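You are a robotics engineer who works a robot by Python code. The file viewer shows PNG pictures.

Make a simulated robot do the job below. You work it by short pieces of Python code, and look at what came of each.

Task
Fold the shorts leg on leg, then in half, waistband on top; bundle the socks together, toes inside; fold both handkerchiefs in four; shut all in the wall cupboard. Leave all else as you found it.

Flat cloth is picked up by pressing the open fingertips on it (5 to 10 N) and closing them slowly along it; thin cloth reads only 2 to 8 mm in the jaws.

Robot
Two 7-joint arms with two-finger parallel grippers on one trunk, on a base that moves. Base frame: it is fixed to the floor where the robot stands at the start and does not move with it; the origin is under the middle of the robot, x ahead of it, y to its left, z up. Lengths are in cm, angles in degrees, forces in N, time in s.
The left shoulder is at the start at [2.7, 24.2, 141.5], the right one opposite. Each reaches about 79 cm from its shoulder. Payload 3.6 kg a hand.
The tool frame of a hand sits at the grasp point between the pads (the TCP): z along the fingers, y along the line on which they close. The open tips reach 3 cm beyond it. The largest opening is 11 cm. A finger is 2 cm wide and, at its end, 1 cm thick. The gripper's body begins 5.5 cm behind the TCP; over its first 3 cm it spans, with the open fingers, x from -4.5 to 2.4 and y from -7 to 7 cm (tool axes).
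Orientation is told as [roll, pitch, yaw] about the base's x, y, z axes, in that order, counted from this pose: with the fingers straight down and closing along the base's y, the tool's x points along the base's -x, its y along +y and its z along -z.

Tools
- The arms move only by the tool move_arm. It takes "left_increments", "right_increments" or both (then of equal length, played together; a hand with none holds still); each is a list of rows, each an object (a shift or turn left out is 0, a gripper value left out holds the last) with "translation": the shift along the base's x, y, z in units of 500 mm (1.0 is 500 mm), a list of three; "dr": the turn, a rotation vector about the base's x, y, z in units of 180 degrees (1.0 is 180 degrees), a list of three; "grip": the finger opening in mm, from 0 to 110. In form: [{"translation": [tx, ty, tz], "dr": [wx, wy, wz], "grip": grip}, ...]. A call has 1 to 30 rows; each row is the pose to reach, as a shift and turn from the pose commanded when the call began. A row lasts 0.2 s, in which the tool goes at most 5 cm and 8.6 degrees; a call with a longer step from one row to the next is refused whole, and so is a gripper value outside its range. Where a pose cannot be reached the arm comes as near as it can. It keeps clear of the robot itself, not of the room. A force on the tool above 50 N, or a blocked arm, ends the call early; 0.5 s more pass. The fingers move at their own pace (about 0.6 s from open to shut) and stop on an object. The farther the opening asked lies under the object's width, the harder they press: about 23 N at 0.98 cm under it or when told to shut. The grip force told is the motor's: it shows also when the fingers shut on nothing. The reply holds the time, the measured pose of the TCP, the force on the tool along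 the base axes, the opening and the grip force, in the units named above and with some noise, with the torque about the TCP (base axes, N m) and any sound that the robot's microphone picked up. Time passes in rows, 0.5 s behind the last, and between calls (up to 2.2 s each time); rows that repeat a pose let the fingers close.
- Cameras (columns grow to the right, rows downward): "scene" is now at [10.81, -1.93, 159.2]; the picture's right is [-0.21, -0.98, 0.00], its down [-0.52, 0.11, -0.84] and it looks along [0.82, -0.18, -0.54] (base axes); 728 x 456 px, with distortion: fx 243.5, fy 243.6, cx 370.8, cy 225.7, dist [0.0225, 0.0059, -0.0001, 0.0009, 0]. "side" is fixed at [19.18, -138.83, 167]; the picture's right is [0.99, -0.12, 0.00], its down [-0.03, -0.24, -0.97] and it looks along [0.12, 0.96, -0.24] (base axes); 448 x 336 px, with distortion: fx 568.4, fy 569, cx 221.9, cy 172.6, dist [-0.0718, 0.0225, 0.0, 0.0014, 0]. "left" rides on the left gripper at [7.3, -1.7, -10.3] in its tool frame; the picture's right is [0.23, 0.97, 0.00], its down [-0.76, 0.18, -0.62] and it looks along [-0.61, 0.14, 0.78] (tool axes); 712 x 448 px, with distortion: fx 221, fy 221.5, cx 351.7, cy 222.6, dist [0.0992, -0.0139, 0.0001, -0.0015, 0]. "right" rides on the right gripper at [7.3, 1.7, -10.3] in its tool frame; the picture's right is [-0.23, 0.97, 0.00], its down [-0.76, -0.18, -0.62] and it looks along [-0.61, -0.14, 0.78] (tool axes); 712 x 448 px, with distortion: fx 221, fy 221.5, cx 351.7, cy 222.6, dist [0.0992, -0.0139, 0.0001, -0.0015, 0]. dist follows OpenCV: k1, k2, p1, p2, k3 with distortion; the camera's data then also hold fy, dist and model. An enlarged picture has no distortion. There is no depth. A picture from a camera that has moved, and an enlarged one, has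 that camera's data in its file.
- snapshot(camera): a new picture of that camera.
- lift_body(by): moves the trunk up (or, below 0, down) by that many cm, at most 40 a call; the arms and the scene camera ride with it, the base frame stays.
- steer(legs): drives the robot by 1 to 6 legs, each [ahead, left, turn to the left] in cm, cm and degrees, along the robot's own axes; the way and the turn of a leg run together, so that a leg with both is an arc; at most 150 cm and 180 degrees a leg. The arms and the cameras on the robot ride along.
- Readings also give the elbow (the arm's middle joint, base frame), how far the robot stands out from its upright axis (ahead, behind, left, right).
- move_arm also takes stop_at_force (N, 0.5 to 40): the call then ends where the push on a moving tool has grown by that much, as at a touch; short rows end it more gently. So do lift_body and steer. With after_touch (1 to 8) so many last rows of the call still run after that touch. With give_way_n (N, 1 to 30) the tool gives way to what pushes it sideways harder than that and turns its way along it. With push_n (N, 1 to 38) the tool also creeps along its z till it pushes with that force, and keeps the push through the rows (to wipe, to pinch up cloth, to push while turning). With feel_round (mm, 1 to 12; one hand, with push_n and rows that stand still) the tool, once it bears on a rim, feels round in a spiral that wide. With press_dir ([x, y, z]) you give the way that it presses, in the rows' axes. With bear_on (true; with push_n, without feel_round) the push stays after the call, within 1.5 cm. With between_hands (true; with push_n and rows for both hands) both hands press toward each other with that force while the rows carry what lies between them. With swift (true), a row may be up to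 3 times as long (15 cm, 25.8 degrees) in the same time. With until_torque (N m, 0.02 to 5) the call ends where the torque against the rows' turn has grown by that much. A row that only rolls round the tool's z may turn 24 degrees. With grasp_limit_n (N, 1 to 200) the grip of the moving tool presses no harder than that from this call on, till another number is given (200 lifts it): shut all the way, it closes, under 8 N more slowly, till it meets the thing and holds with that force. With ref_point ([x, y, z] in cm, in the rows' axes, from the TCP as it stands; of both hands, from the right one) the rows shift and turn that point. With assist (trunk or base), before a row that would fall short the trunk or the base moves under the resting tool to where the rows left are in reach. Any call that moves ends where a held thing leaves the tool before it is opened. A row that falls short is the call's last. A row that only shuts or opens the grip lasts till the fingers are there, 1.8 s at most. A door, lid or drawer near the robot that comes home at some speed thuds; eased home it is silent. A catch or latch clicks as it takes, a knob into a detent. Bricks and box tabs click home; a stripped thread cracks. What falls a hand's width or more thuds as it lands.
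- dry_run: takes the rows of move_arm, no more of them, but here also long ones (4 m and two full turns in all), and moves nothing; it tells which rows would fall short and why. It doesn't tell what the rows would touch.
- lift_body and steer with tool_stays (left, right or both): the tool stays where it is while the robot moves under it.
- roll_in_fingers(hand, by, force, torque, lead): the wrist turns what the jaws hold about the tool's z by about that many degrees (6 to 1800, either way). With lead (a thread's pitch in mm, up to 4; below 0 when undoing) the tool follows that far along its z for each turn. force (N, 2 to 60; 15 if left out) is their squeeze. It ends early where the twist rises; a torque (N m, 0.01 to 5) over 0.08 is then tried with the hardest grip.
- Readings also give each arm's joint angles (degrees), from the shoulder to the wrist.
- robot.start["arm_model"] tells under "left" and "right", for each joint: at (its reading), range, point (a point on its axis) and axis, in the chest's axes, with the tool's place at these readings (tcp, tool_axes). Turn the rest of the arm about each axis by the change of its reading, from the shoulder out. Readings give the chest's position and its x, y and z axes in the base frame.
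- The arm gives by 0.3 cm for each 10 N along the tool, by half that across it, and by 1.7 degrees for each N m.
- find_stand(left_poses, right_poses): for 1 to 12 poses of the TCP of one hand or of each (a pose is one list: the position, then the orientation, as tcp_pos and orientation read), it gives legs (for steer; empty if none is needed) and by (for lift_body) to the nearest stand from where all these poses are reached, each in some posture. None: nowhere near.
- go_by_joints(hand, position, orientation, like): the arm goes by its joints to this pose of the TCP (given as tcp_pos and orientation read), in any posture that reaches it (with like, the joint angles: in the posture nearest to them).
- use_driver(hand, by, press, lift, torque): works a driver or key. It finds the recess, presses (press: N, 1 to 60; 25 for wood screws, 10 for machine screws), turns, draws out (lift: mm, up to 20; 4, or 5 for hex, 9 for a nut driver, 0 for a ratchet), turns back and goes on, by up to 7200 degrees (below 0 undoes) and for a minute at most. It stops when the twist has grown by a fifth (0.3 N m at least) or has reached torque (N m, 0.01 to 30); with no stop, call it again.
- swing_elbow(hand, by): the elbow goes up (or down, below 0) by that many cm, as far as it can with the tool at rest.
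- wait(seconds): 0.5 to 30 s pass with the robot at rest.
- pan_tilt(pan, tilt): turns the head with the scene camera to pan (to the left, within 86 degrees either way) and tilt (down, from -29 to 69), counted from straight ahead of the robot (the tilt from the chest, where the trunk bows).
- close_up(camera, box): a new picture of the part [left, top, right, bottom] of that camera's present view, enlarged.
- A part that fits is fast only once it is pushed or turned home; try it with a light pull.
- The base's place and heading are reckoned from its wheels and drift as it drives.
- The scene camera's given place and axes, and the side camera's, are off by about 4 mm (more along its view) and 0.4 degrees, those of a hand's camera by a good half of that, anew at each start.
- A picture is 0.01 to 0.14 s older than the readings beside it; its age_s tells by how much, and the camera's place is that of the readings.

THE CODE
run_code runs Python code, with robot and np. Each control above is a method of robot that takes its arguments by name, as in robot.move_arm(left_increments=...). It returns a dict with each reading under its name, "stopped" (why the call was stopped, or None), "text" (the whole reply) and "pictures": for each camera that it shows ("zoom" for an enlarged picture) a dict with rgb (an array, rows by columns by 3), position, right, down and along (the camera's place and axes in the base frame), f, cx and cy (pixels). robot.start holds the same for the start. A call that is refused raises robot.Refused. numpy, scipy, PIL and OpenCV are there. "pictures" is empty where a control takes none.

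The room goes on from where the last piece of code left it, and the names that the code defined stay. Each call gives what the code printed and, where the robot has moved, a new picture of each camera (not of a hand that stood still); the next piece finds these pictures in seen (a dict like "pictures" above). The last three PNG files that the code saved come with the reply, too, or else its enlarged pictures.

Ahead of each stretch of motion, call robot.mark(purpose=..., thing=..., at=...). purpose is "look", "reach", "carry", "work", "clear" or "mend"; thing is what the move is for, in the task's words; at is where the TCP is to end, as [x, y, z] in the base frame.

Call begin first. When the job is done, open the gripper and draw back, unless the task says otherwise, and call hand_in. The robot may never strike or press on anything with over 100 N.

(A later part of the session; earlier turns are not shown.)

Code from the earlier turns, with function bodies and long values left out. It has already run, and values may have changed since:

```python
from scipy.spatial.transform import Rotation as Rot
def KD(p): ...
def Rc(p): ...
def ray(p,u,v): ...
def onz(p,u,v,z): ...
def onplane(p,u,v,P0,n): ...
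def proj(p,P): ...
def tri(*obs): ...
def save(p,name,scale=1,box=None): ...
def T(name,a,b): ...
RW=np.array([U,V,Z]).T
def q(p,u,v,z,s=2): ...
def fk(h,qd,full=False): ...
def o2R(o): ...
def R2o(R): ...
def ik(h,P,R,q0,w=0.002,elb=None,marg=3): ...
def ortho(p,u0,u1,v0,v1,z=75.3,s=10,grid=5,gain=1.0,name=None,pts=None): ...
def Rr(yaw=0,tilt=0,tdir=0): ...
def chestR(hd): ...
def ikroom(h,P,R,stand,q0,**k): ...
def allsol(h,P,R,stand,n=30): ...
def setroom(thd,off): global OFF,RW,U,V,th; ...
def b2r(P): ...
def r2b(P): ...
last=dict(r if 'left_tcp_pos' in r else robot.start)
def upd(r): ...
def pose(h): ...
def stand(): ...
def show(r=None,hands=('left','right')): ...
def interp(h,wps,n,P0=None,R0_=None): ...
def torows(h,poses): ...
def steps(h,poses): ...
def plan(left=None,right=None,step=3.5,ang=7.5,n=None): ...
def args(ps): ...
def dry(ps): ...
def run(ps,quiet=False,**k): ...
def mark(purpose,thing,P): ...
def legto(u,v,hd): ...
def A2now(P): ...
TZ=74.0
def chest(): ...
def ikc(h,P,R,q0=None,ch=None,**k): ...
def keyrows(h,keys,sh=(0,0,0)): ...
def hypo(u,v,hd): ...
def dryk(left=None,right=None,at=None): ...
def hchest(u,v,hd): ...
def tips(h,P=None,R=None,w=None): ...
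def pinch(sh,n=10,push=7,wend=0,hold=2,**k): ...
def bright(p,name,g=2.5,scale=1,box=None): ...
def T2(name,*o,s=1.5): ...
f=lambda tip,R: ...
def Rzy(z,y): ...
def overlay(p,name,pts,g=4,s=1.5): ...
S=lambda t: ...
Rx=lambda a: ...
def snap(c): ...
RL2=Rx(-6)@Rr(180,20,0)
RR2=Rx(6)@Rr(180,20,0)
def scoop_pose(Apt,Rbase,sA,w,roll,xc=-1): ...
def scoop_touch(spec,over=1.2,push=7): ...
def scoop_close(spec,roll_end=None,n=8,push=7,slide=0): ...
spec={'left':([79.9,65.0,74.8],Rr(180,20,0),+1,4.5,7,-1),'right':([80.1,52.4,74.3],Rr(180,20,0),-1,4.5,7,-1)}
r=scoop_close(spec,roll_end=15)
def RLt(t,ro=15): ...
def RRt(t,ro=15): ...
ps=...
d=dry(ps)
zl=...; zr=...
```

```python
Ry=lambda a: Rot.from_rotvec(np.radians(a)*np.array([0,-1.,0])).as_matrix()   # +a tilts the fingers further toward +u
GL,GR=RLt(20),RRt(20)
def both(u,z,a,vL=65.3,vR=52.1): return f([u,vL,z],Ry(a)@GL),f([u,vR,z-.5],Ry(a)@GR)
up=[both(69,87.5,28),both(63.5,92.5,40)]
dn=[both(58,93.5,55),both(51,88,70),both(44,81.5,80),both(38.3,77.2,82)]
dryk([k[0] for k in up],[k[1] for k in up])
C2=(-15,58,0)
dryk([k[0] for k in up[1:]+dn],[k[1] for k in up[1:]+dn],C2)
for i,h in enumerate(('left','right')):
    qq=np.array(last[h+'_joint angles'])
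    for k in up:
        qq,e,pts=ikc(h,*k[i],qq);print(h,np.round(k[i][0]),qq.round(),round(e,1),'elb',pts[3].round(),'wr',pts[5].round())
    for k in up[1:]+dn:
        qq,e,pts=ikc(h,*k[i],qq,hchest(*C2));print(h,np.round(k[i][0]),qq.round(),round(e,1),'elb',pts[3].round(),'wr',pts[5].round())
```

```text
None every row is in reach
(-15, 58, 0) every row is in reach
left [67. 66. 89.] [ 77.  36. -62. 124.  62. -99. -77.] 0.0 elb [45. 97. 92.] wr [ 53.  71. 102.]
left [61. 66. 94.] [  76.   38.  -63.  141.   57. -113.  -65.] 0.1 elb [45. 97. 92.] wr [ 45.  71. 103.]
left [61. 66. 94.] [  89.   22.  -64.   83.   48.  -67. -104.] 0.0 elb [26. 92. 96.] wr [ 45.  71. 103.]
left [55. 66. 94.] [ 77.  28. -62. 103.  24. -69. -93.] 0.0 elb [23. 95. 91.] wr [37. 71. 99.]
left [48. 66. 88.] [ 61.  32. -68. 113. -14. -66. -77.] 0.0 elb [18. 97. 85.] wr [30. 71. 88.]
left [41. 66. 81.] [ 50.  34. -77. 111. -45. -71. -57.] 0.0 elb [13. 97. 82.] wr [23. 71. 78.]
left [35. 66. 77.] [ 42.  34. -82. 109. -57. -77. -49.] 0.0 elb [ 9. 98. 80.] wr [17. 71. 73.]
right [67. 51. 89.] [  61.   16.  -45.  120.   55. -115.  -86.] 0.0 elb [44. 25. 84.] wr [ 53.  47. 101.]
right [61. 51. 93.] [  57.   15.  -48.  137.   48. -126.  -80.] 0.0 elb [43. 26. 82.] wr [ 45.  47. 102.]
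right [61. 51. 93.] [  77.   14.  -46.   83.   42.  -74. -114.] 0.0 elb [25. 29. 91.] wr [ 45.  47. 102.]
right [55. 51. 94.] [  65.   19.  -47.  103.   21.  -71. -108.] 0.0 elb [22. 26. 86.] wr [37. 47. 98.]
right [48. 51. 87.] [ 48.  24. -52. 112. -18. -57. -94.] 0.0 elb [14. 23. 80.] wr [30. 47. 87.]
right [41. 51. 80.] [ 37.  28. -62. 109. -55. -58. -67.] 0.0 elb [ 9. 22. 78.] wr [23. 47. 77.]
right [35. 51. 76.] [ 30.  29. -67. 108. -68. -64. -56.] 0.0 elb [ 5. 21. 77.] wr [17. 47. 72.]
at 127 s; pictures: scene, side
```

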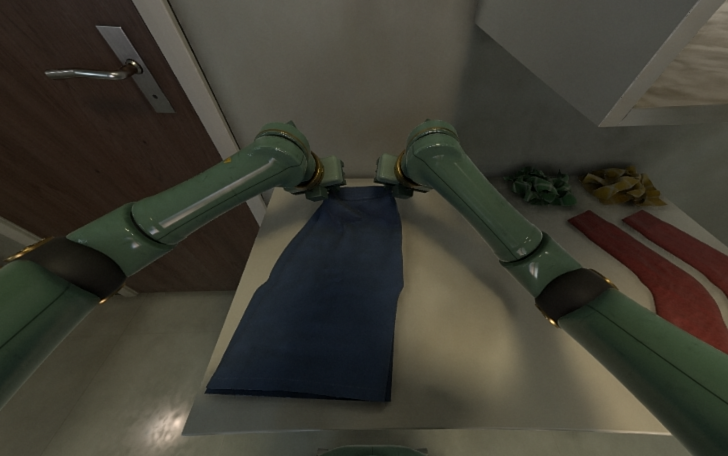

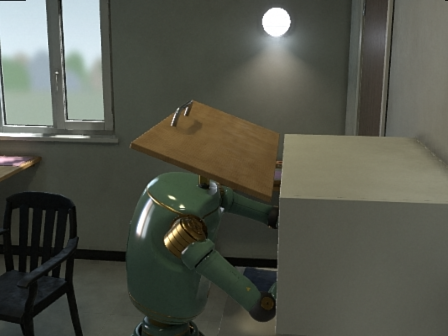

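```python
mark('work','shorts',up[0][1][0])
run(plan(left=[(1,)+up[0][0]],right=[(1,)+up[0][1]],step=2.5,ang=5))
r=upd(robot.steer(legs=[legto(-14,58,0)],tool_stays='both')); show(r)
dn=[(.2,both(63.5,92.5,42)),(.42,both(57,92.5,56)),(.72,both(49,86,68)),(1,both(42.5,81.5,72))]
ps=plan(left=[(t,)+k[0] for t,k in dn],right=[(t,)+k[1] for t,k in dn],step=2.6,ang=6)
d=dry(ps)
if 'every row' in d['text']:
    mark('work','shorts',dn[-1][1][1][0]); run(ps)
    z=robot.close_up(camera='scene', box=[240,120,520,320])['pictures']['zoom']; bright(z,'c.png',2.5,1.5)
```

```text
> left joints allow a turn about the tool's z of: [140.0, -250.0]
  > right joints allow a turn about the tool's z of: [110.0, -150.0]
left P [66.83 65.99 89.46] z [ 0.73 -0.24 -0.64] y [-0.12 -0.97  0.23] w 0.53 gf 15.7 F [ 1.02  0.04 -0.5 ] 
   q [77.5, 36.6, -62.5, 124.6, 62.3, -99.0, -75.9] elb [45.15 97.02 92.6 ]
right P [66.8  51.37 88.91] z [ 0.72  0.24 -0.65] y [ 0.12 -0.97 -0.22] w 0.35 gf 22.5 F [ 0.51  0.43 -0.4 ] 
   q [61.0, 16.3, -45.4, 120.4, 56.3, -116.1, -85.5] elb [43.98 25.37 83.9 ]
stand [  8.8   56.16  -0.2  105.07] t 128.2
left P [66.93 65.75 89.41] z [ 0.73 -0.25 -0.64] y [-0.13 -0.96  0.23] w 0.53 gf 15.7 F [ 0.2   0.46 -0.6 ] 
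   q [91.2, 11.4, -61.3, 56.1, 61.4, -62.8, -122.2] elb [28.9 85.9 97.4]
right P [66.89 51.22 88.86] z [ 0.72  0.25 -0.64] y [ 0.13 -0.97 -0.23] w 0.35 gf 23.0 F [-0.19  0.37 -0.6 ] 
   q [84.8, 5.8, -45.2, 55.3, 51.7, -69.2, -127.4] elb [28.5  32.82 94.5 ]
stand [-13.31  58.07   0.2  105.07] t 133.4
DRY 18 every row is in reach
  > left joints allow a turn about the tool's z of: [180.0, -230.0]
  > right joints allow a turn about the tool's z of: [160.0, -180.0]
left P [39.58 66.02 81.37] z [ 0.97 -0.24  0.04] y [-0.24 -0.97  0.08] w 0.53 gf 15.3 F [ 1.05  0.77 -0.6 ] 
   q [43.4, 35.2, -70.9, 120.8, -34.8, -70.2, -69.8] elb [11.4  97.94 80.7 ]
right P [39.59 51.34 80.97] z [0.97 0.24 0.04] y [ 0.25 -0.97 -0.08] w 0.35 gf 22.5 F [ 0.12 -0.07  0.4 ] 
   q [30.9, 27.5, -57.2, 119.1, -40.9, -58.3, -83.1] elb [ 7.22 21.59 76.91]
stand [-13.31  58.07   0.2  105.07] t 137.5
at 138 s; pictures: scene, right, left, side, c.png
```

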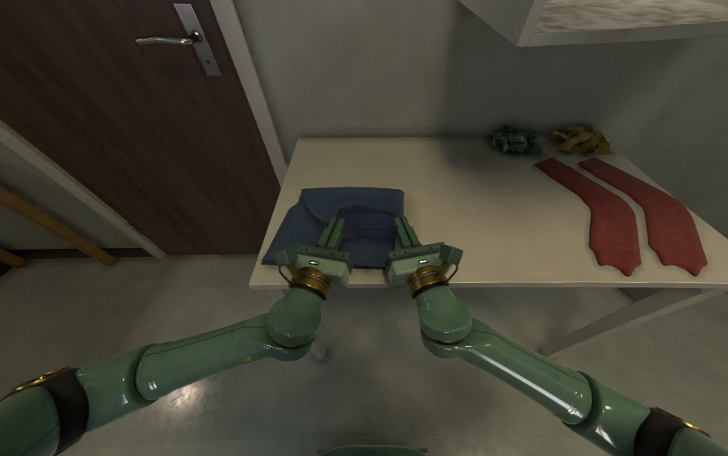

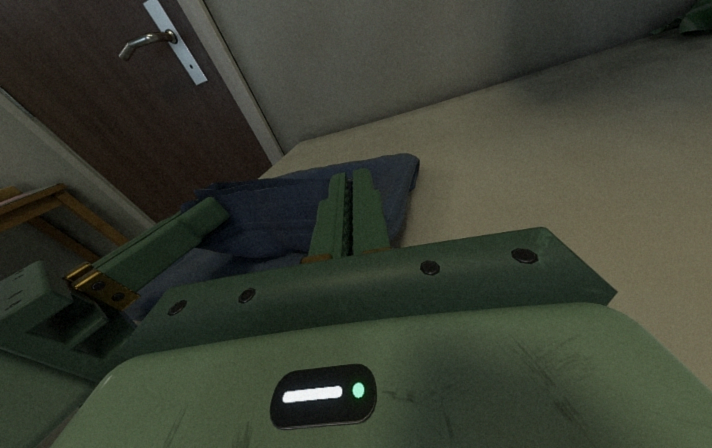

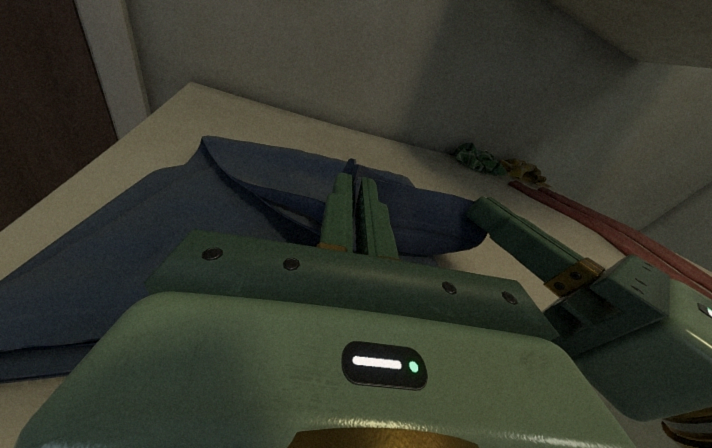

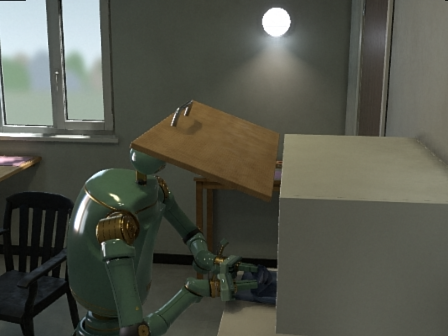

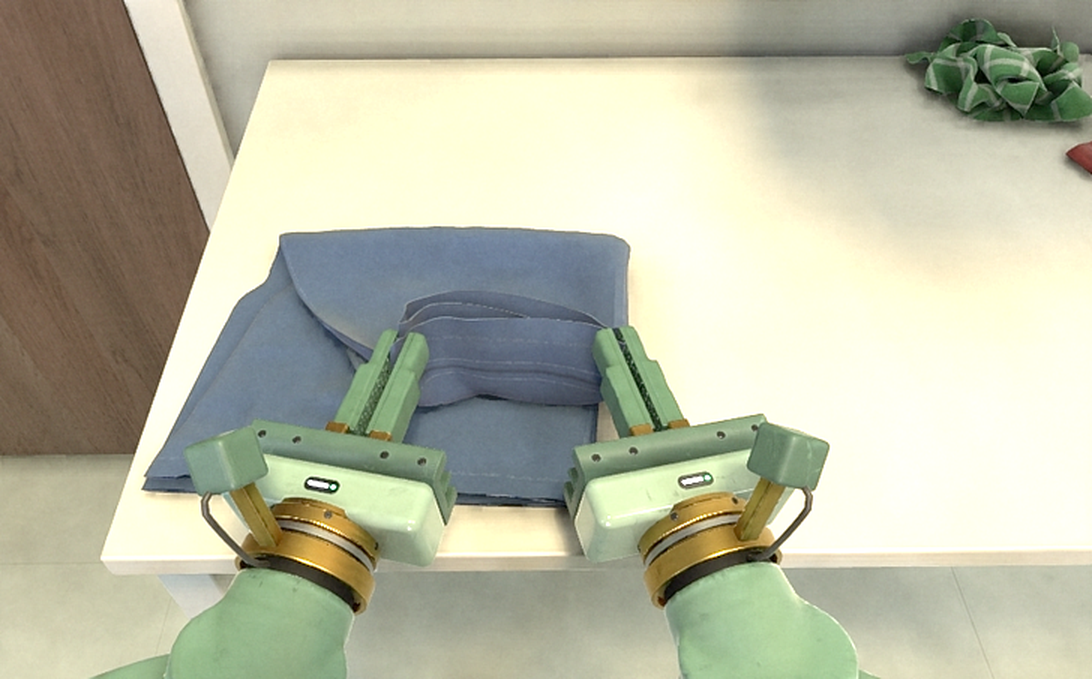

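```python
for n,(u,v,zz) in dict(edgeL=(103,560,74),edgeR=(1000,552,74),hemL=(142,489,74.2),hemM=(540,503,74.2),foldL=(281,236,75.3),foldM=(450,227,75.8),foldR=(622,238,75.8),bend=(520,403,76.5),back=(600,62,74)).items(): print(n,q(z,u,v,zz,1.5))
z=robot.close_up(camera='side', box=[190,240,300,320])['pictures']['zoom']; bright(z,'b.png',3,2)
```

```text
edgeL [31.16 82.51 74.  ]
edgeR [31.82 29.13 74.  ]
hemL [35.9  81.51 74.2 ]
hemM [34.97 56.55 74.2 ]
foldL [58.34 76.68 75.3 ]
foldM [58.87 63.31 75.8 ]
foldR [57.61 49.83 75.8 ]
bend [40.98 57.79 76.5 ]
back [86.25 49.62 74.  ]
at 138 s; pictures: b.png
```

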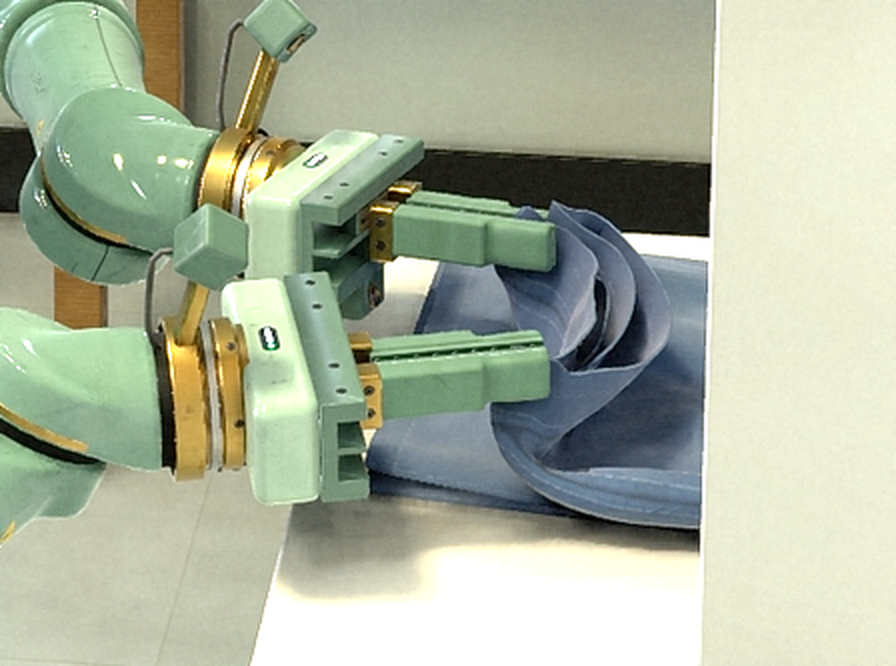

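```python
k=both(37.2,81,90,vL=65.9,vR=51.5); k=(k[0],(k[1][0]+[0,0,.3],k[1][1]))
ps=plan(left=[(1,)+k[0]],right=[(1,)+k[1]],step=1.5,ang=4)
d=dry(ps)
if 'every row' in d['text']:
    mark('work','shorts',k[1][0]); run(ps)
    z=robot.close_up(camera='side', box=[180,240,290,320])['pictures']['zoom']; bright(z,'b.png',3,2)
    z=robot.close_up(camera='scene', box=[240,150,480,320])['pictures']['zoom']; bright(z,'c.png',2.5,1.5)
```

```text
DRY 6 every row is in reach
  > left joints allow a turn about the tool's z of: [190.0, -220.0]
  > right joints allow a turn about the tool's z of: [220.0, -120.0]
left P [34.48 66.63 80.06] z [ 0.91 -0.25  0.34] y [-0.27 -0.96 -0.  ] w 0.56 gf 15.4 F [ 1.1  -2.41 -1.2 ] 
   q [36.8, 36.1, -76.5, 114.0, -67.7, -74.9, -50.8] elb [ 8.21 98.3  79.5 ]
right P [34.4  50.91 79.67] z [0.91 0.25 0.34] y [ 0.26 -0.96 -0.  ] w 0.35 gf 22.5 F [0.07 2.69 0.6 ] 
   q [24.5, 29.3, -62.4, 112.1, -80.2, -61.5, -55.5] elb [ 3.83 20.78 76.5 ]
stand [-13.31  58.06   0.2  105.07] t 139.3
at 140 s; pictures: scene, right, left, side, b.png, c.png
```

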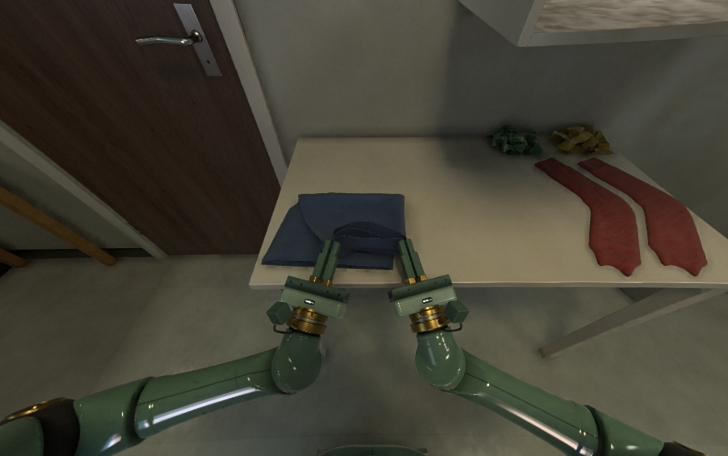

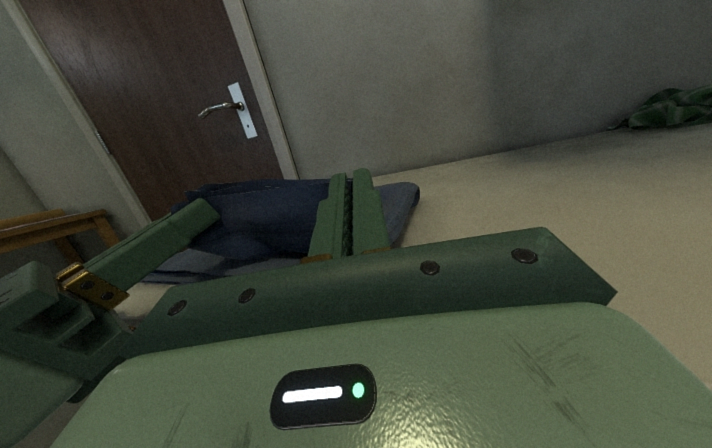

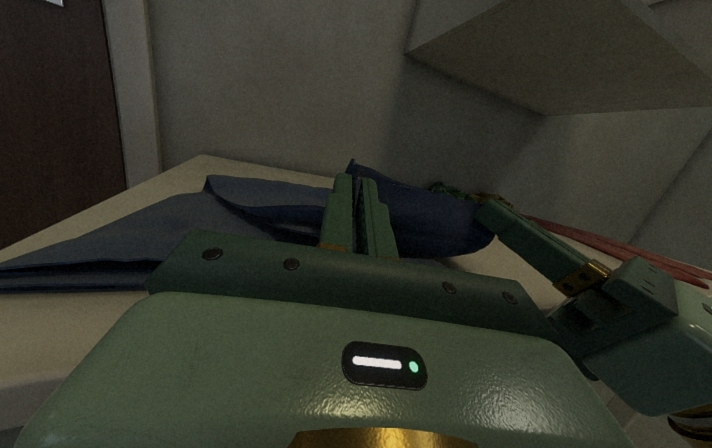

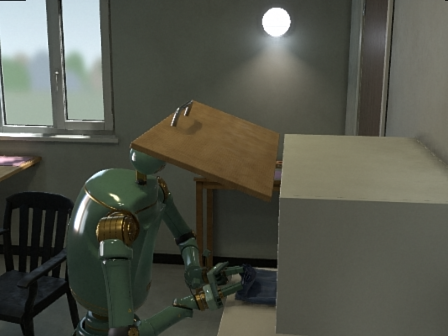

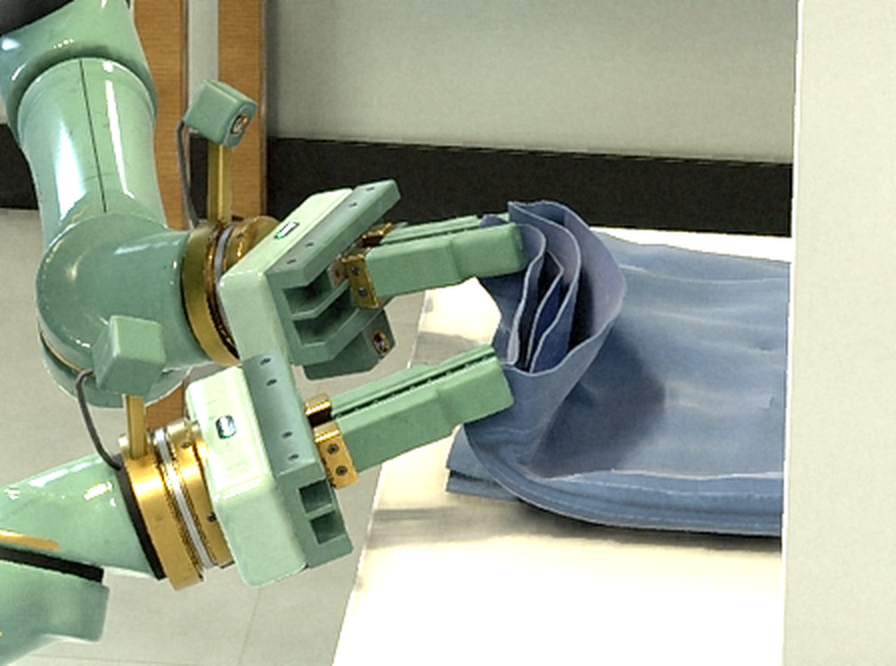

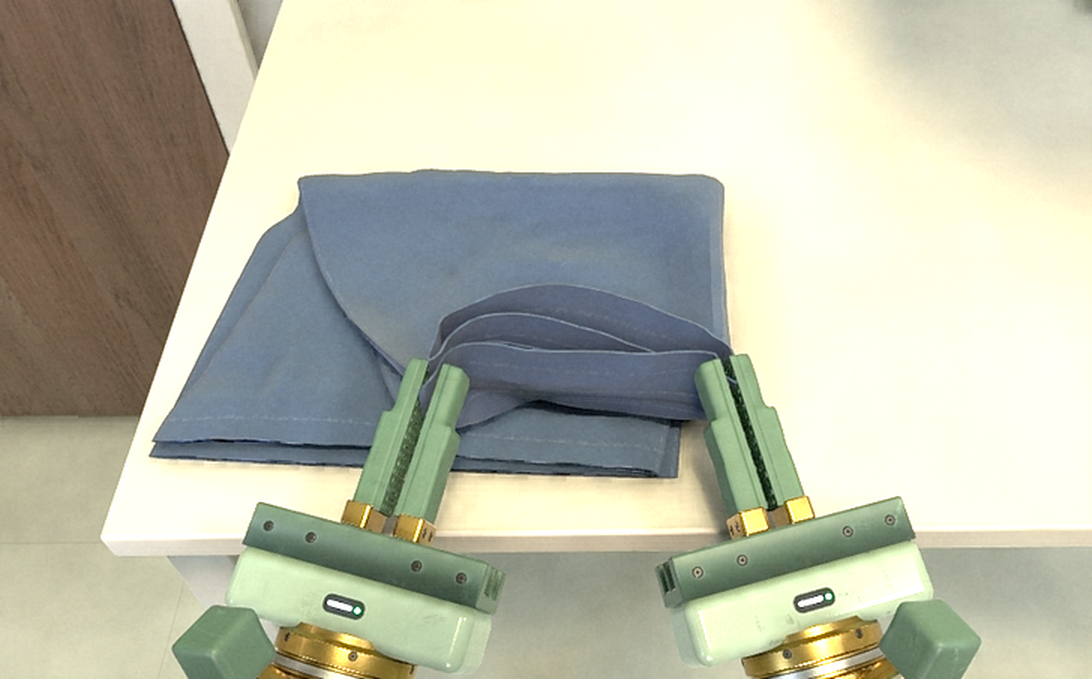

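```python
PL,RL=pose('left');PR,RR=pose('right')
mark('clear','shorts',PR+[-8,-2,-1])
ps=plan(left=[(.3,PL+[0,0.3,-.3],RL,22),(1,PL+[-8,2,-1.5],RL,30)],right=[(.3,PR+[0,-.3,-.3],RR,22),(1,PR+[-8,-2,-1.5],RR,30)],n=9)
d=dry(ps)
if 'every row' in d['text']:
    run(ps)
    z=robot.close_up(camera='side', box=[180,240,290,320])['pictures']['zoom']; bright(z,'b.png',3,2)
    z=robot.close_up(camera='scene', box=[240,150,480,320])['pictures']['zoom']; bright(z,'c.png',2.5,1.5)
    ortho(z,28,64,44,86,z=75,s=20,gain=2.3,name='a.png',grid=2)
```

```text
DRY 9 every row is in reach
  > left joints allow a turn about the tool's z of: [130.0, -220.0]
  > right joints allow a turn about the tool's z of: [220.0, -120.0]
left P [26.47 68.65 78.57] z [ 0.91 -0.24  0.34] y [-0.26 -0.97 -0.  ] w 2.94 gf 0.1 F [ 0.44  0.31 -0.6 ] 
   q [27.4, 41.5, -80.9, 119.8, -75.0, -83.4, -47.6] elb [  3.56 100.64  79.71]
right P [26.44 48.79 78.28] z [0.91 0.24 0.34] y [ 0.26 -0.97 -0.  ] w 2.94 gf 0.0 F [-0.39 -0.09  0.8 ] 
   q [13.8, 35.4, -65.4, 118.3, -87.7, -69.1, -50.8] elb [-1.54 17.87 77.48]
stand [-13.3   58.06   0.2  105.05] t 142.0
at 142 s; pictures: scene, right, left, side, b.png, c.png, a.png
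```

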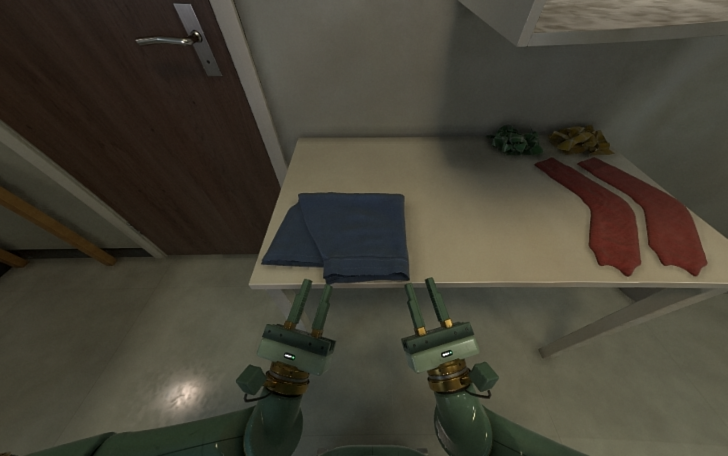

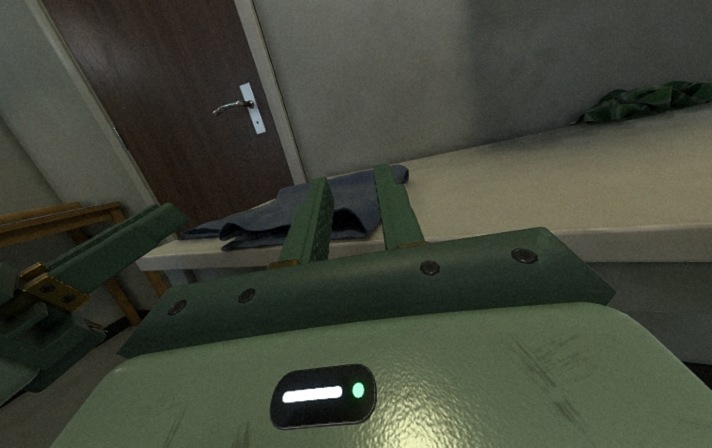

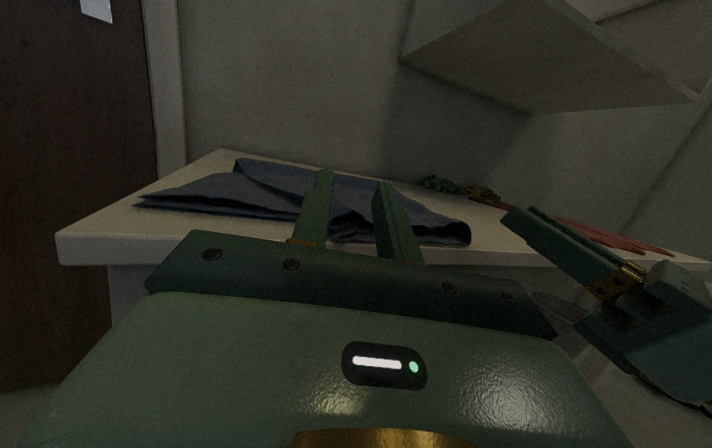

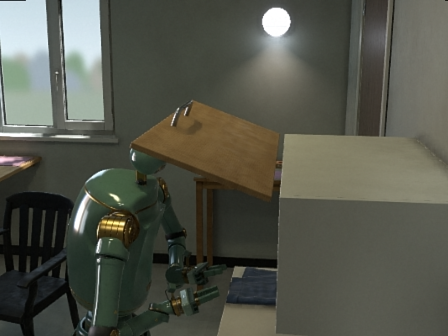

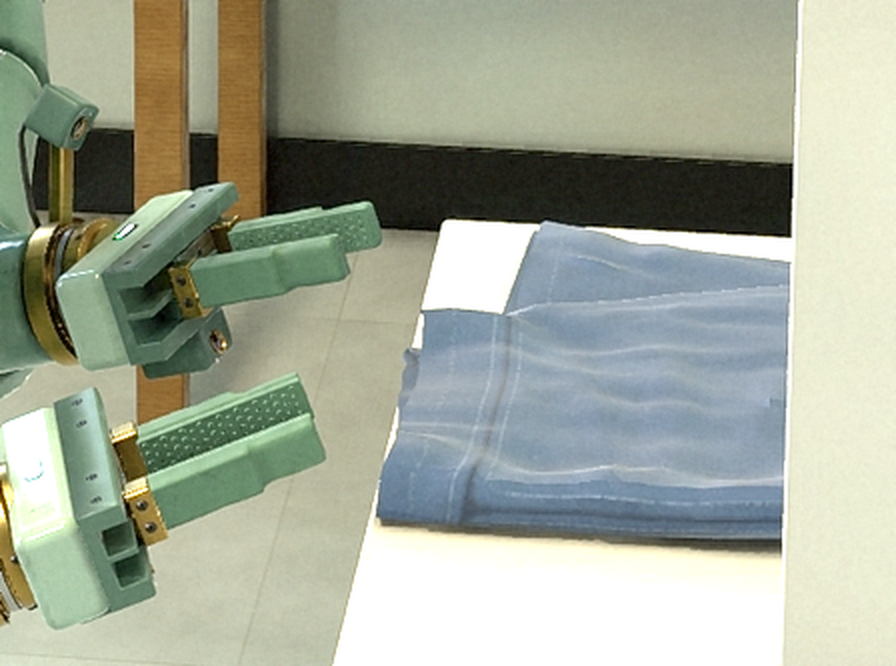

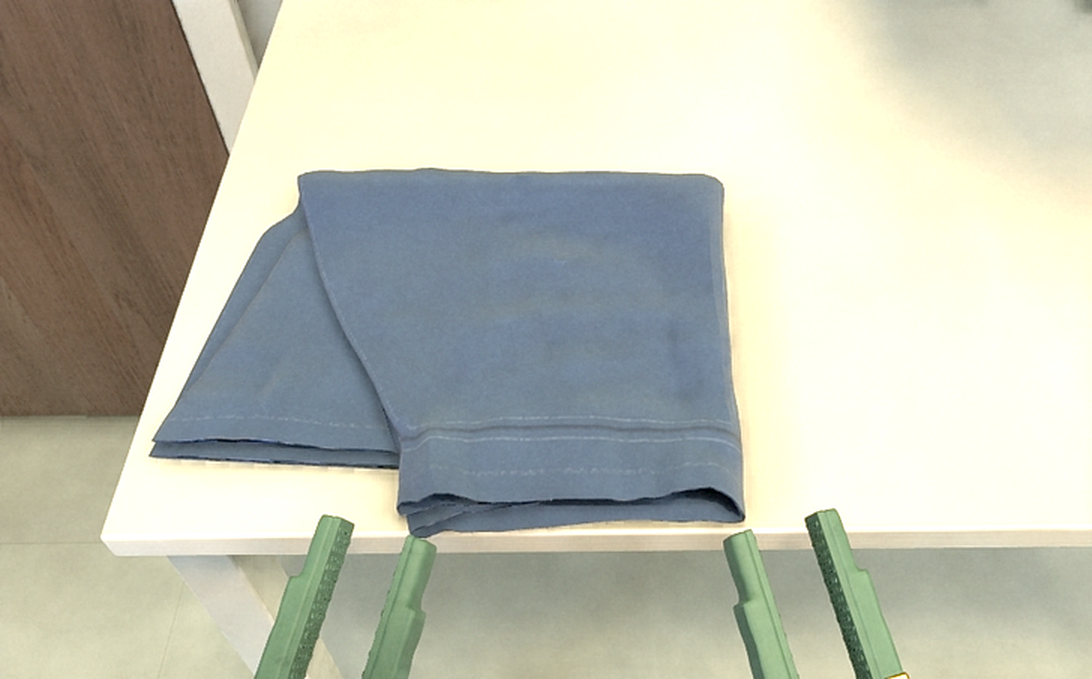

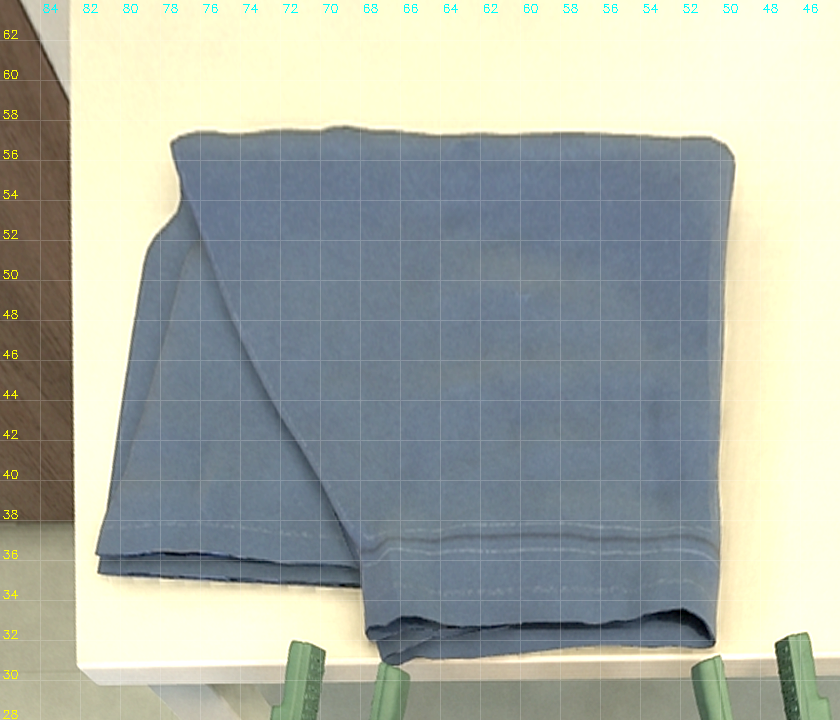

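```python
D1=(-3,0,0)
su,sv,sh,_=stand(); fD=hypo(*D1)
KL=[([40,-2,85],Rr(180,8,0)),([37.5,-5,77],Rx(-5)@Rr(180,8,0)),([37.5,2,87],Rx(-15)@Rr(180,8,0)),([37.5,8,78],Rx(-15)@Rr(180,8,0))]
KR=[([62,-10,83],Rr(195,42,15)),([67,-8,77],Rx(-5)@Rr(200,42,20)),([67,-2,85],Rx(-10)@Rr(200,48,20)),([67,5,78],Rx(-10)@Rr(200,42,20))]
dryk(KL,KR,D1)
for h,K in (('left',KL),('right',KR)):
    qq=np.array([80,35,-65,110,90,-100,-80.])
    for P,R in K:
        qq,e,pts=ikc(h,P,R,qq,hchest(*D1));print(h,np.round(P),qq.round(),round(e,1),'elb',pts[3].round(),'wr',pts[5].round())
rl=fD([40,4,86],Rr(180,8,0)); rr=fD([60,-12,84],Rr(195,42,15)); print(rl[0],rr[0])
ps=plan(left=[(.5,[27,66,86],Rr(180,60,-5),40),(1,)+rl+(45,)],right=[(.5,[33,48,86],Rr(185,75,10),40),(1,)+rr+(45,)],ang=8)
d=dry(ps)
```

```text
(-3, 0, 0) left hand would fall short: row 1, 2, 3, 4 (row 1: the arm would meet the robot's body; short by 10.3 cm and 73.0 degrees; another posture of the arm reaches the last pose; with assist the robot looks for a place from which the rows are in reach)
left [40 -2 85] [ 105.   10.  -89.  112.  118. -113.  -42.] 0.0 elb [ 40.  27. 103.] wr [ 37.  -2. 104.]
left [38. -5. 77.] [  92.    8.  -93.  112.   99. -106.  -42.] 0.0 elb [39. 25. 96.] wr [35. -3. 96.]
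left [38.  2. 87.] [  99.   26.  -81.  129.  109. -104.  -45.] 0.0 elb [ 38.  35. 101.] wr [ 35.   7. 105.]
left [38.  8. 78.] [ 84.  40. -84. 133.  91. -97. -58.] 0.0 elb [33. 42. 95.] wr [35. 13. 96.]
right [ 62 -10  83] [  82.   31.  -70.  101.   62.  -86. -103.] 0.0 elb [ 35. -38.  93.] wr [ 50. -13.  97.]
right [67 -8 77] [  81.   22.  -74.   80.   57.  -72. -120.] 0.0 elb [ 36. -33.  92.] wr [ 55. -11.  91.]
right [67 -2 85] [  88.   14.  -74.   81.   57.  -84. -112.] 0.0 elb [ 39. -29.  95.] wr [54. -5. 98.]
right [67  5 78] [  86.   -2.  -77.   60.   55.  -79. -115.] 0.0 elb [ 38. -20.  94.] wr [55.  3. 93.]
[29.69 62.21 86.  ] [49.75 46.28 84.  ]
DRY 16 left hand would fall short: row 5, 6, 7, 8, 9, 10, 11, 12, 13, 14, 15, 16 (row 5: the arm would meet the robot's body; short by 1.2 cm and 7.0 degrees; another posture of the arm reaches the last pose; with assist the robot looks for a place from which the rows are in reach)
right hand would fall short: row 7, 8 (row 7: joint 4 at its end (1 is at the shoulder); short by 0.5 cm and 2.0 degrees; another posture of the arm reaches the last pose; with assist the robot looks for a place from which the rows are in reach)
at 142 s; pictures: scene, side
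```

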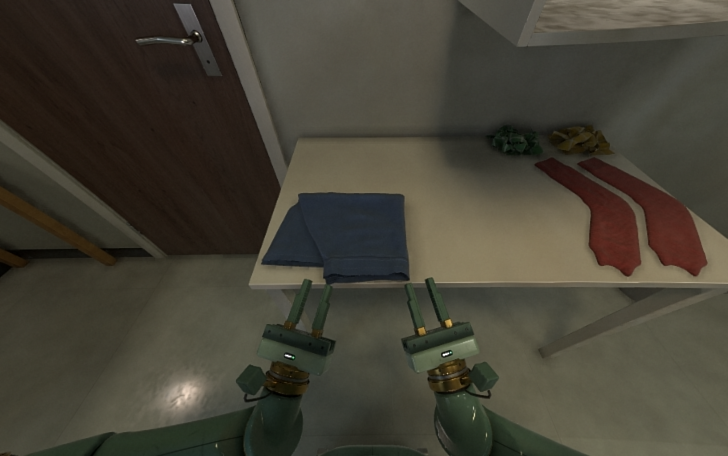

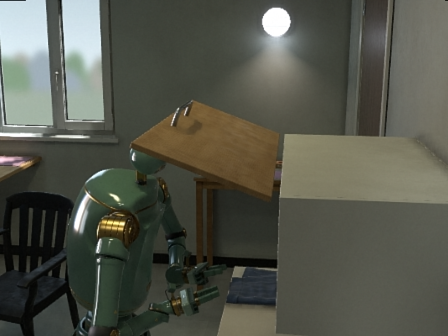

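```python
D1=(-6,0,0); fD=hypo(*D1)
rl=fD([42,6,86],Rr(180,8,0)); rr=fD([60,-12,84],Rr(195,42,15)); print(rl[0],rr[0])
ps=plan(left=[(.15,[27.5,69,83],Rr(190,103,-15)),(.5,[35,69,86],Rr(180,65,-8),40),(1,)+rl+(45,)],right=[(.15,[27.5,48.5,83],Rr(195,103,15)),(.5,[38,47,86],Rr(190,75,12),40),(1,)+rr+(45,)],ang=8)
for h in ps: print(h,[np.round(x[1][:,2],1).tolist() for x in ps[h][::3]],[np.round(x[1][:,1],1).tolist() for x in ps[h][::3]])
d=dry(ps)
```

```text
[34.68 64.23 86.  ] [52.75 46.29 84.  ]
left [[0.9, -0.2, 0.3], [0.9, -0.3, 0.2], [1.0, -0.2, -0.1], [0.9, -0.1, -0.4], [0.7, -0.1, -0.7], [0.5, -0.0, -0.9], [0.2, -0.0, -1.0]] [[-0.3, -1.0, 0.1], [-0.3, -0.9, 0.4], [-0.2, -0.9, 0.3], [-0.1, -1.0, 0.1], [-0.0, -1.0, 0.1], [-0.0, -1.0, 0.1], [0.0, -1.0, 0.0]]
right [[0.9, 0.2, 0.3], [0.9, 0.3, 0.2], [1.0, 0.2, -0.0], [0.9, 0.2, -0.3], [0.9, 0.2, -0.4], [0.8, 0.2, -0.6], [0.7, 0.2, -0.7]] [[0.3, -1.0, -0.0], [0.3, -1.0, -0.0], [0.2, -1.0, -0.0], [0.2, -1.0, -0.0], [0.2, -1.0, -0.0], [0.2, -1.0, -0.0], [0.3, -1.0, -0.0]]
DRY 20 left hand would fall short: row 15, 16, 17, 18, 19, 20 (row 15: the arm would meet the robot's body; short by 0.4 cm and 5.0 degrees; another posture of the arm reaches the last pose; with assist the robot looks for a place from which the rows are in reach)
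at 142 s; pictures: scene, side
```

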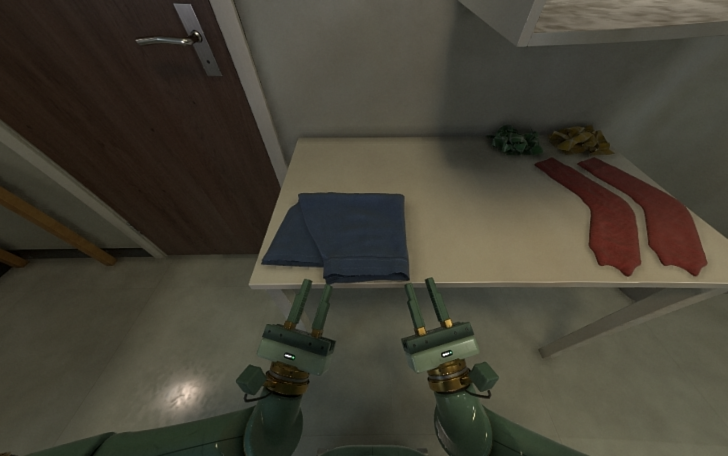

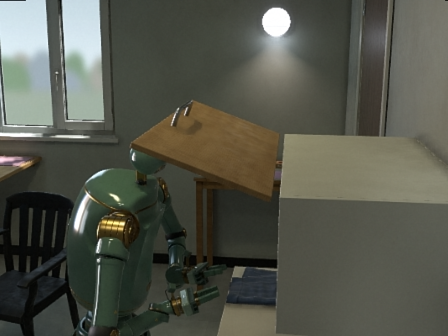

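```python
def jpath(h,q1,n=9):
    c,C=chest(); q0=np.array(last[h+'_joint angles'])
    for t in np.linspace(0,1,n):
        P,R,pts,_=fk(h,q0+(q1-q0)*t,True); P=C@P+c; R=C@R; pts=pts@C.T+c
        low=min((P+R@np.array(x))[2] for x in [(-4.5,0,-5.5),(-2.4,7,-5.5),(-2.4,-7,-5.5),(-1,3,3),(-1,-3,3),(9,0,-10)])
        print(h,'tip',(P+3*R[:,2]).round(),'z',R[:,2].round(1),'low',round(low,1),'elb',pts[3].round(),'wr',pts[5].round())
def gob(h,P,R,qq):
    r=upd(robot.go_by_joints(hand=h,position=[float(x) for x in r2b(P)],orientation=[float(x) for x in R2o(RW@R)],like=[float(x) for x in qq])); show(r,(h,)); return r
qa,e,_=ikc('left',*rl,[100,25,-85,110,110,-110,-50]); print(qa,e); jpath('left',qa)
qb,e,_=ikc('right',*rr,[88,31,-75,95,62,-86,-103]); print(qb,e); jpath('right',qb)
```

```text
[ 103.9    25.16  -85.83  113.34  118.18 -114.39  -54.67] 0.0001266203493683138
left tip [29. 68. 80.] z [ 0.9 -0.2  0.3] low 72.5 elb [  4. 101.  80.] wr [ 9. 73. 72.]
left tip [36. 69. 78.] z [ 1.  -0.1  0.2] low 71.8 elb [  8. 100.  80.] wr [14. 72. 74.]
left tip [41. 70. 76.] z [ 1.  -0.  -0.1] low 71.8 elb [12. 99. 82.] wr [19. 71. 77.]
left tip [44. 70. 74.] z [ 1.  -0.  -0.3] low 72.6 elb [16. 98. 84.] wr [23. 70. 81.]
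left tip [46. 69. 74.] z [ 0.9  0.  -0.5] low 72.5 elb [20. 97. 86.] wr [26. 69. 85.]
left tip [45. 68. 74.] z [ 0.7 -0.  -0.7] low 73.3 elb [23. 96. 90.] wr [29. 68. 89.]
left tip [43. 66. 76.] z [ 0.6 -0.  -0.8] low 75.3 elb [25. 95. 94.] wr [31. 67. 94.]
left tip [40. 65. 79.] z [ 0.4 -0.  -0.9] low 78.5 elb [27. 94. 98.] wr [ 32.  65. 100.]
left tip [35. 64. 83.] z [ 0.1  0.  -1. ] low 82.9 elb [ 28.  93. 103.] wr [ 32.  64. 105.]
[  86.2    33.9   -73.62   99.78   65.09  -81.6  -105.13] 0.00010602115990827374
right tip [29. 50. 79.] z [0.9 0.2 0.3] low 72.2 elb [-2. 18. 78.] wr [ 9. 44. 72.]
right tip [35. 48. 77.] z [1.  0.2 0.2] low 71.1 elb [ 3. 18. 78.] wr [14. 44. 73.]
right tip [41. 47. 76.] z [1.  0.1 0.1] low 70.6 elb [ 7. 18. 79.] wr [19. 44. 74.]
right tip [45. 46. 75.] z [ 1.   0.1 -0.1] low 70.8 elb [11. 18. 80.] wr [23. 44. 76.]
right tip [49. 45. 74.] z [ 1.   0.  -0.2] low 71.9 elb [14. 18. 82.] wr [28. 44. 80.]
right tip [52. 45. 75.] z [ 0.9  0.  -0.4] low 73.5 elb [18. 18. 85.] wr [32. 44. 83.]
right tip [54. 45. 76.] z [ 0.8  0.1 -0.5] low 75.0 elb [21. 19. 88.] wr [35. 43. 88.]
right tip [55. 46. 78.] z [ 0.8  0.1 -0.6] low 77.5 elb [23. 19. 92.] wr [38. 43. 93.]
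right tip [55. 47. 82.] z [ 0.6  0.2 -0.7] low 81.1 elb [25. 19. 95.] wr [40. 43. 98.]
at 142 s; pictures: none, as the robot has not moved
```

```python
mark('reach','socks',[60,-12,84])
r=upd(robot.swing_elbow(hand='left',by=17)); show(r,('left',))
r=upd(robot.swing_elbow(hand='right',by=19)); show(r,('right',))
PL,RL=pose('left');PR,RR=pose('right')
ps=plan(left=[(.15,[27.5,69,83],Ry(-8)@RL),(.5,[35,69,86],Rr(180,65,-8),40),(1,)+rl+(45,)],right=[(.15,[27.5,48.5,83],Ry(-8)@RR),(.5,[38,47,86],Rr(190,75,12),40),(1,)+rr+(45,)],ang=8)
d=dry(ps)
if 'every row' in d['text']: run(ps)
```

```text
> left hand out of reach, approached as far as the arm can: row 1
left P [26.48 68.58 78.51] z [ 0.91 -0.25  0.35] y [-0.26 -0.97 -0.  ] w 2.94 gf 0.0 F [ 0.71  0.48 -0.6 ] 
   q [75.2, 26.3, -138.4, 119.4, -9.5, -154.3, -3.3] elb [21.84 94.29 87.51]
stand [-13.31  58.07   0.2  105.09] t 143.7
  > right hand out of reach, approached as far as the arm can: row 1
right P [26.53 48.82 78.3 ] z [0.91 0.25 0.34] y [ 0.26 -0.96  0.  ] w 2.94 gf 0.0 F [-0.14  0.17  0.3 ] 
   q [75.0, 23.1, -138.1, 118.4, -3.4, -158.9, -0.1] elb [22.65 23.35 87.01]
stand [-13.3   58.06   0.2  105.05] t 145.7
DRY 17 every row is in reach
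  > left joints allow a turn about the tool's z of: [140.0, -270.0]
  > right joints allow a turn about the tool's z of: [280.0, -100.0]
left P [34.65 64.23 85.97] z [ 0.14  0.   -0.99] y [ 0.01 -1.   -0.  ] w 4.34 gf 0.0 F [-0.31  0.44 -0.2 ] 
   q [109.6, 25.3, -92.0, 113.5, 117.5, -106.6, -57.5] elb [ 28.03  92.9  105.7 ]
right P [52.67 46.32 83.9 ] z [ 0.65  0.17 -0.74] y [ 0.26 -0.97  0.  ] w 4.34 gf 0.1 F [-0.17  0.27  0.2 ] 
   q [123.2, 28.8, -123.9, 100.2, 65.3, -50.9, -86.0] elb [ 26.64  20.94 110.79]
stand [-13.31  58.06   0.2  105.07] t 149.6
at 150 s; pictures: scene, right, left, side
```

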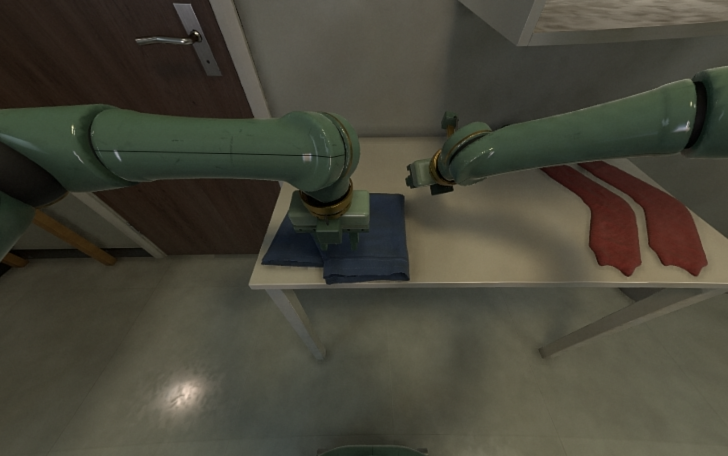

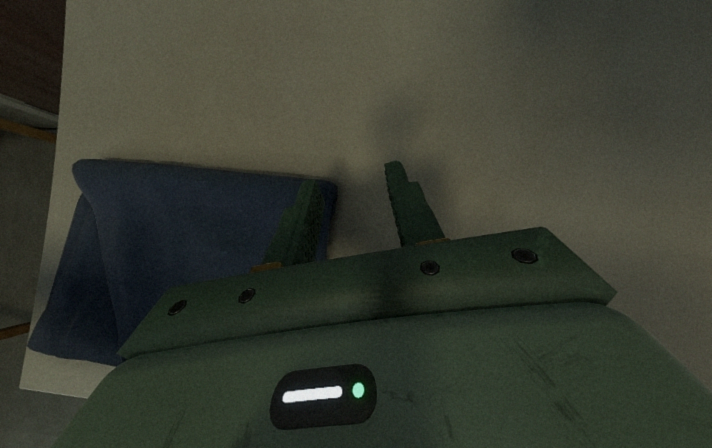

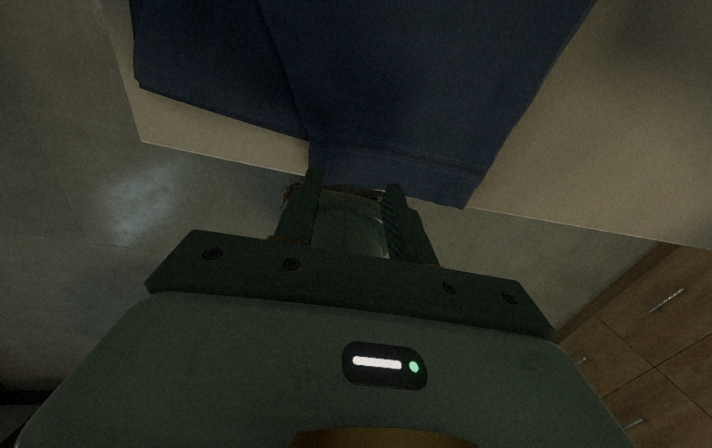

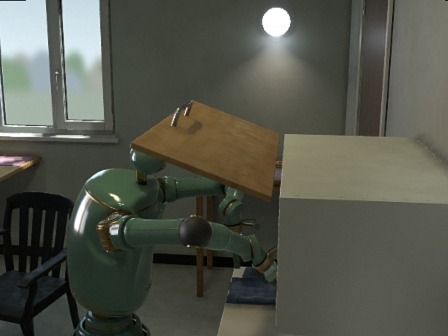

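```python
mark('reach','socks',[60,-12,84])
r=upd(robot.steer(legs=[legto(*D1)])); show(r)
p=snap('scene')
ortho(p,28,90,-26,50,z=TZ+.2,s=12,gain=2,name='a.png')
ortho(snap('left'),28,56,-24,16,z=TZ+.2,s=20,gain=2.5,name='b.png',grid=2)
ortho(snap('right'),48,80,-26,14,z=TZ+.2,s=20,gain=3,name='c.png',grid=2)
```

```text
left P [41.71  5.77 86.03] z [ 0.14 -0.   -0.99] y [ 0. -1.  0.] w 4.34 gf 0.0 F [ 0.17  0.14 -0.3 ] 
   q [109.6, 25.3, -92.0, 113.6, 117.4, -106.6, -57.5] elb [ 35.17  34.54 105.69]
right P [ 59.73 -12.22  83.97] z [ 0.65  0.17 -0.74] y [ 0.26 -0.97  0.  ] w 4.34 gf 0.1 F [0.07 0.12 0.  ] 
   q [123.1, 28.9, -123.8, 100.3, 65.2, -50.6, -86.1] elb [ 33.56 -37.57 110.8 ]
stand [ -6.88  -0.28  -0.1  105.09] t 153.2
at 153 s; pictures: scene, right, left, side, a.png, b.png, c.png
```

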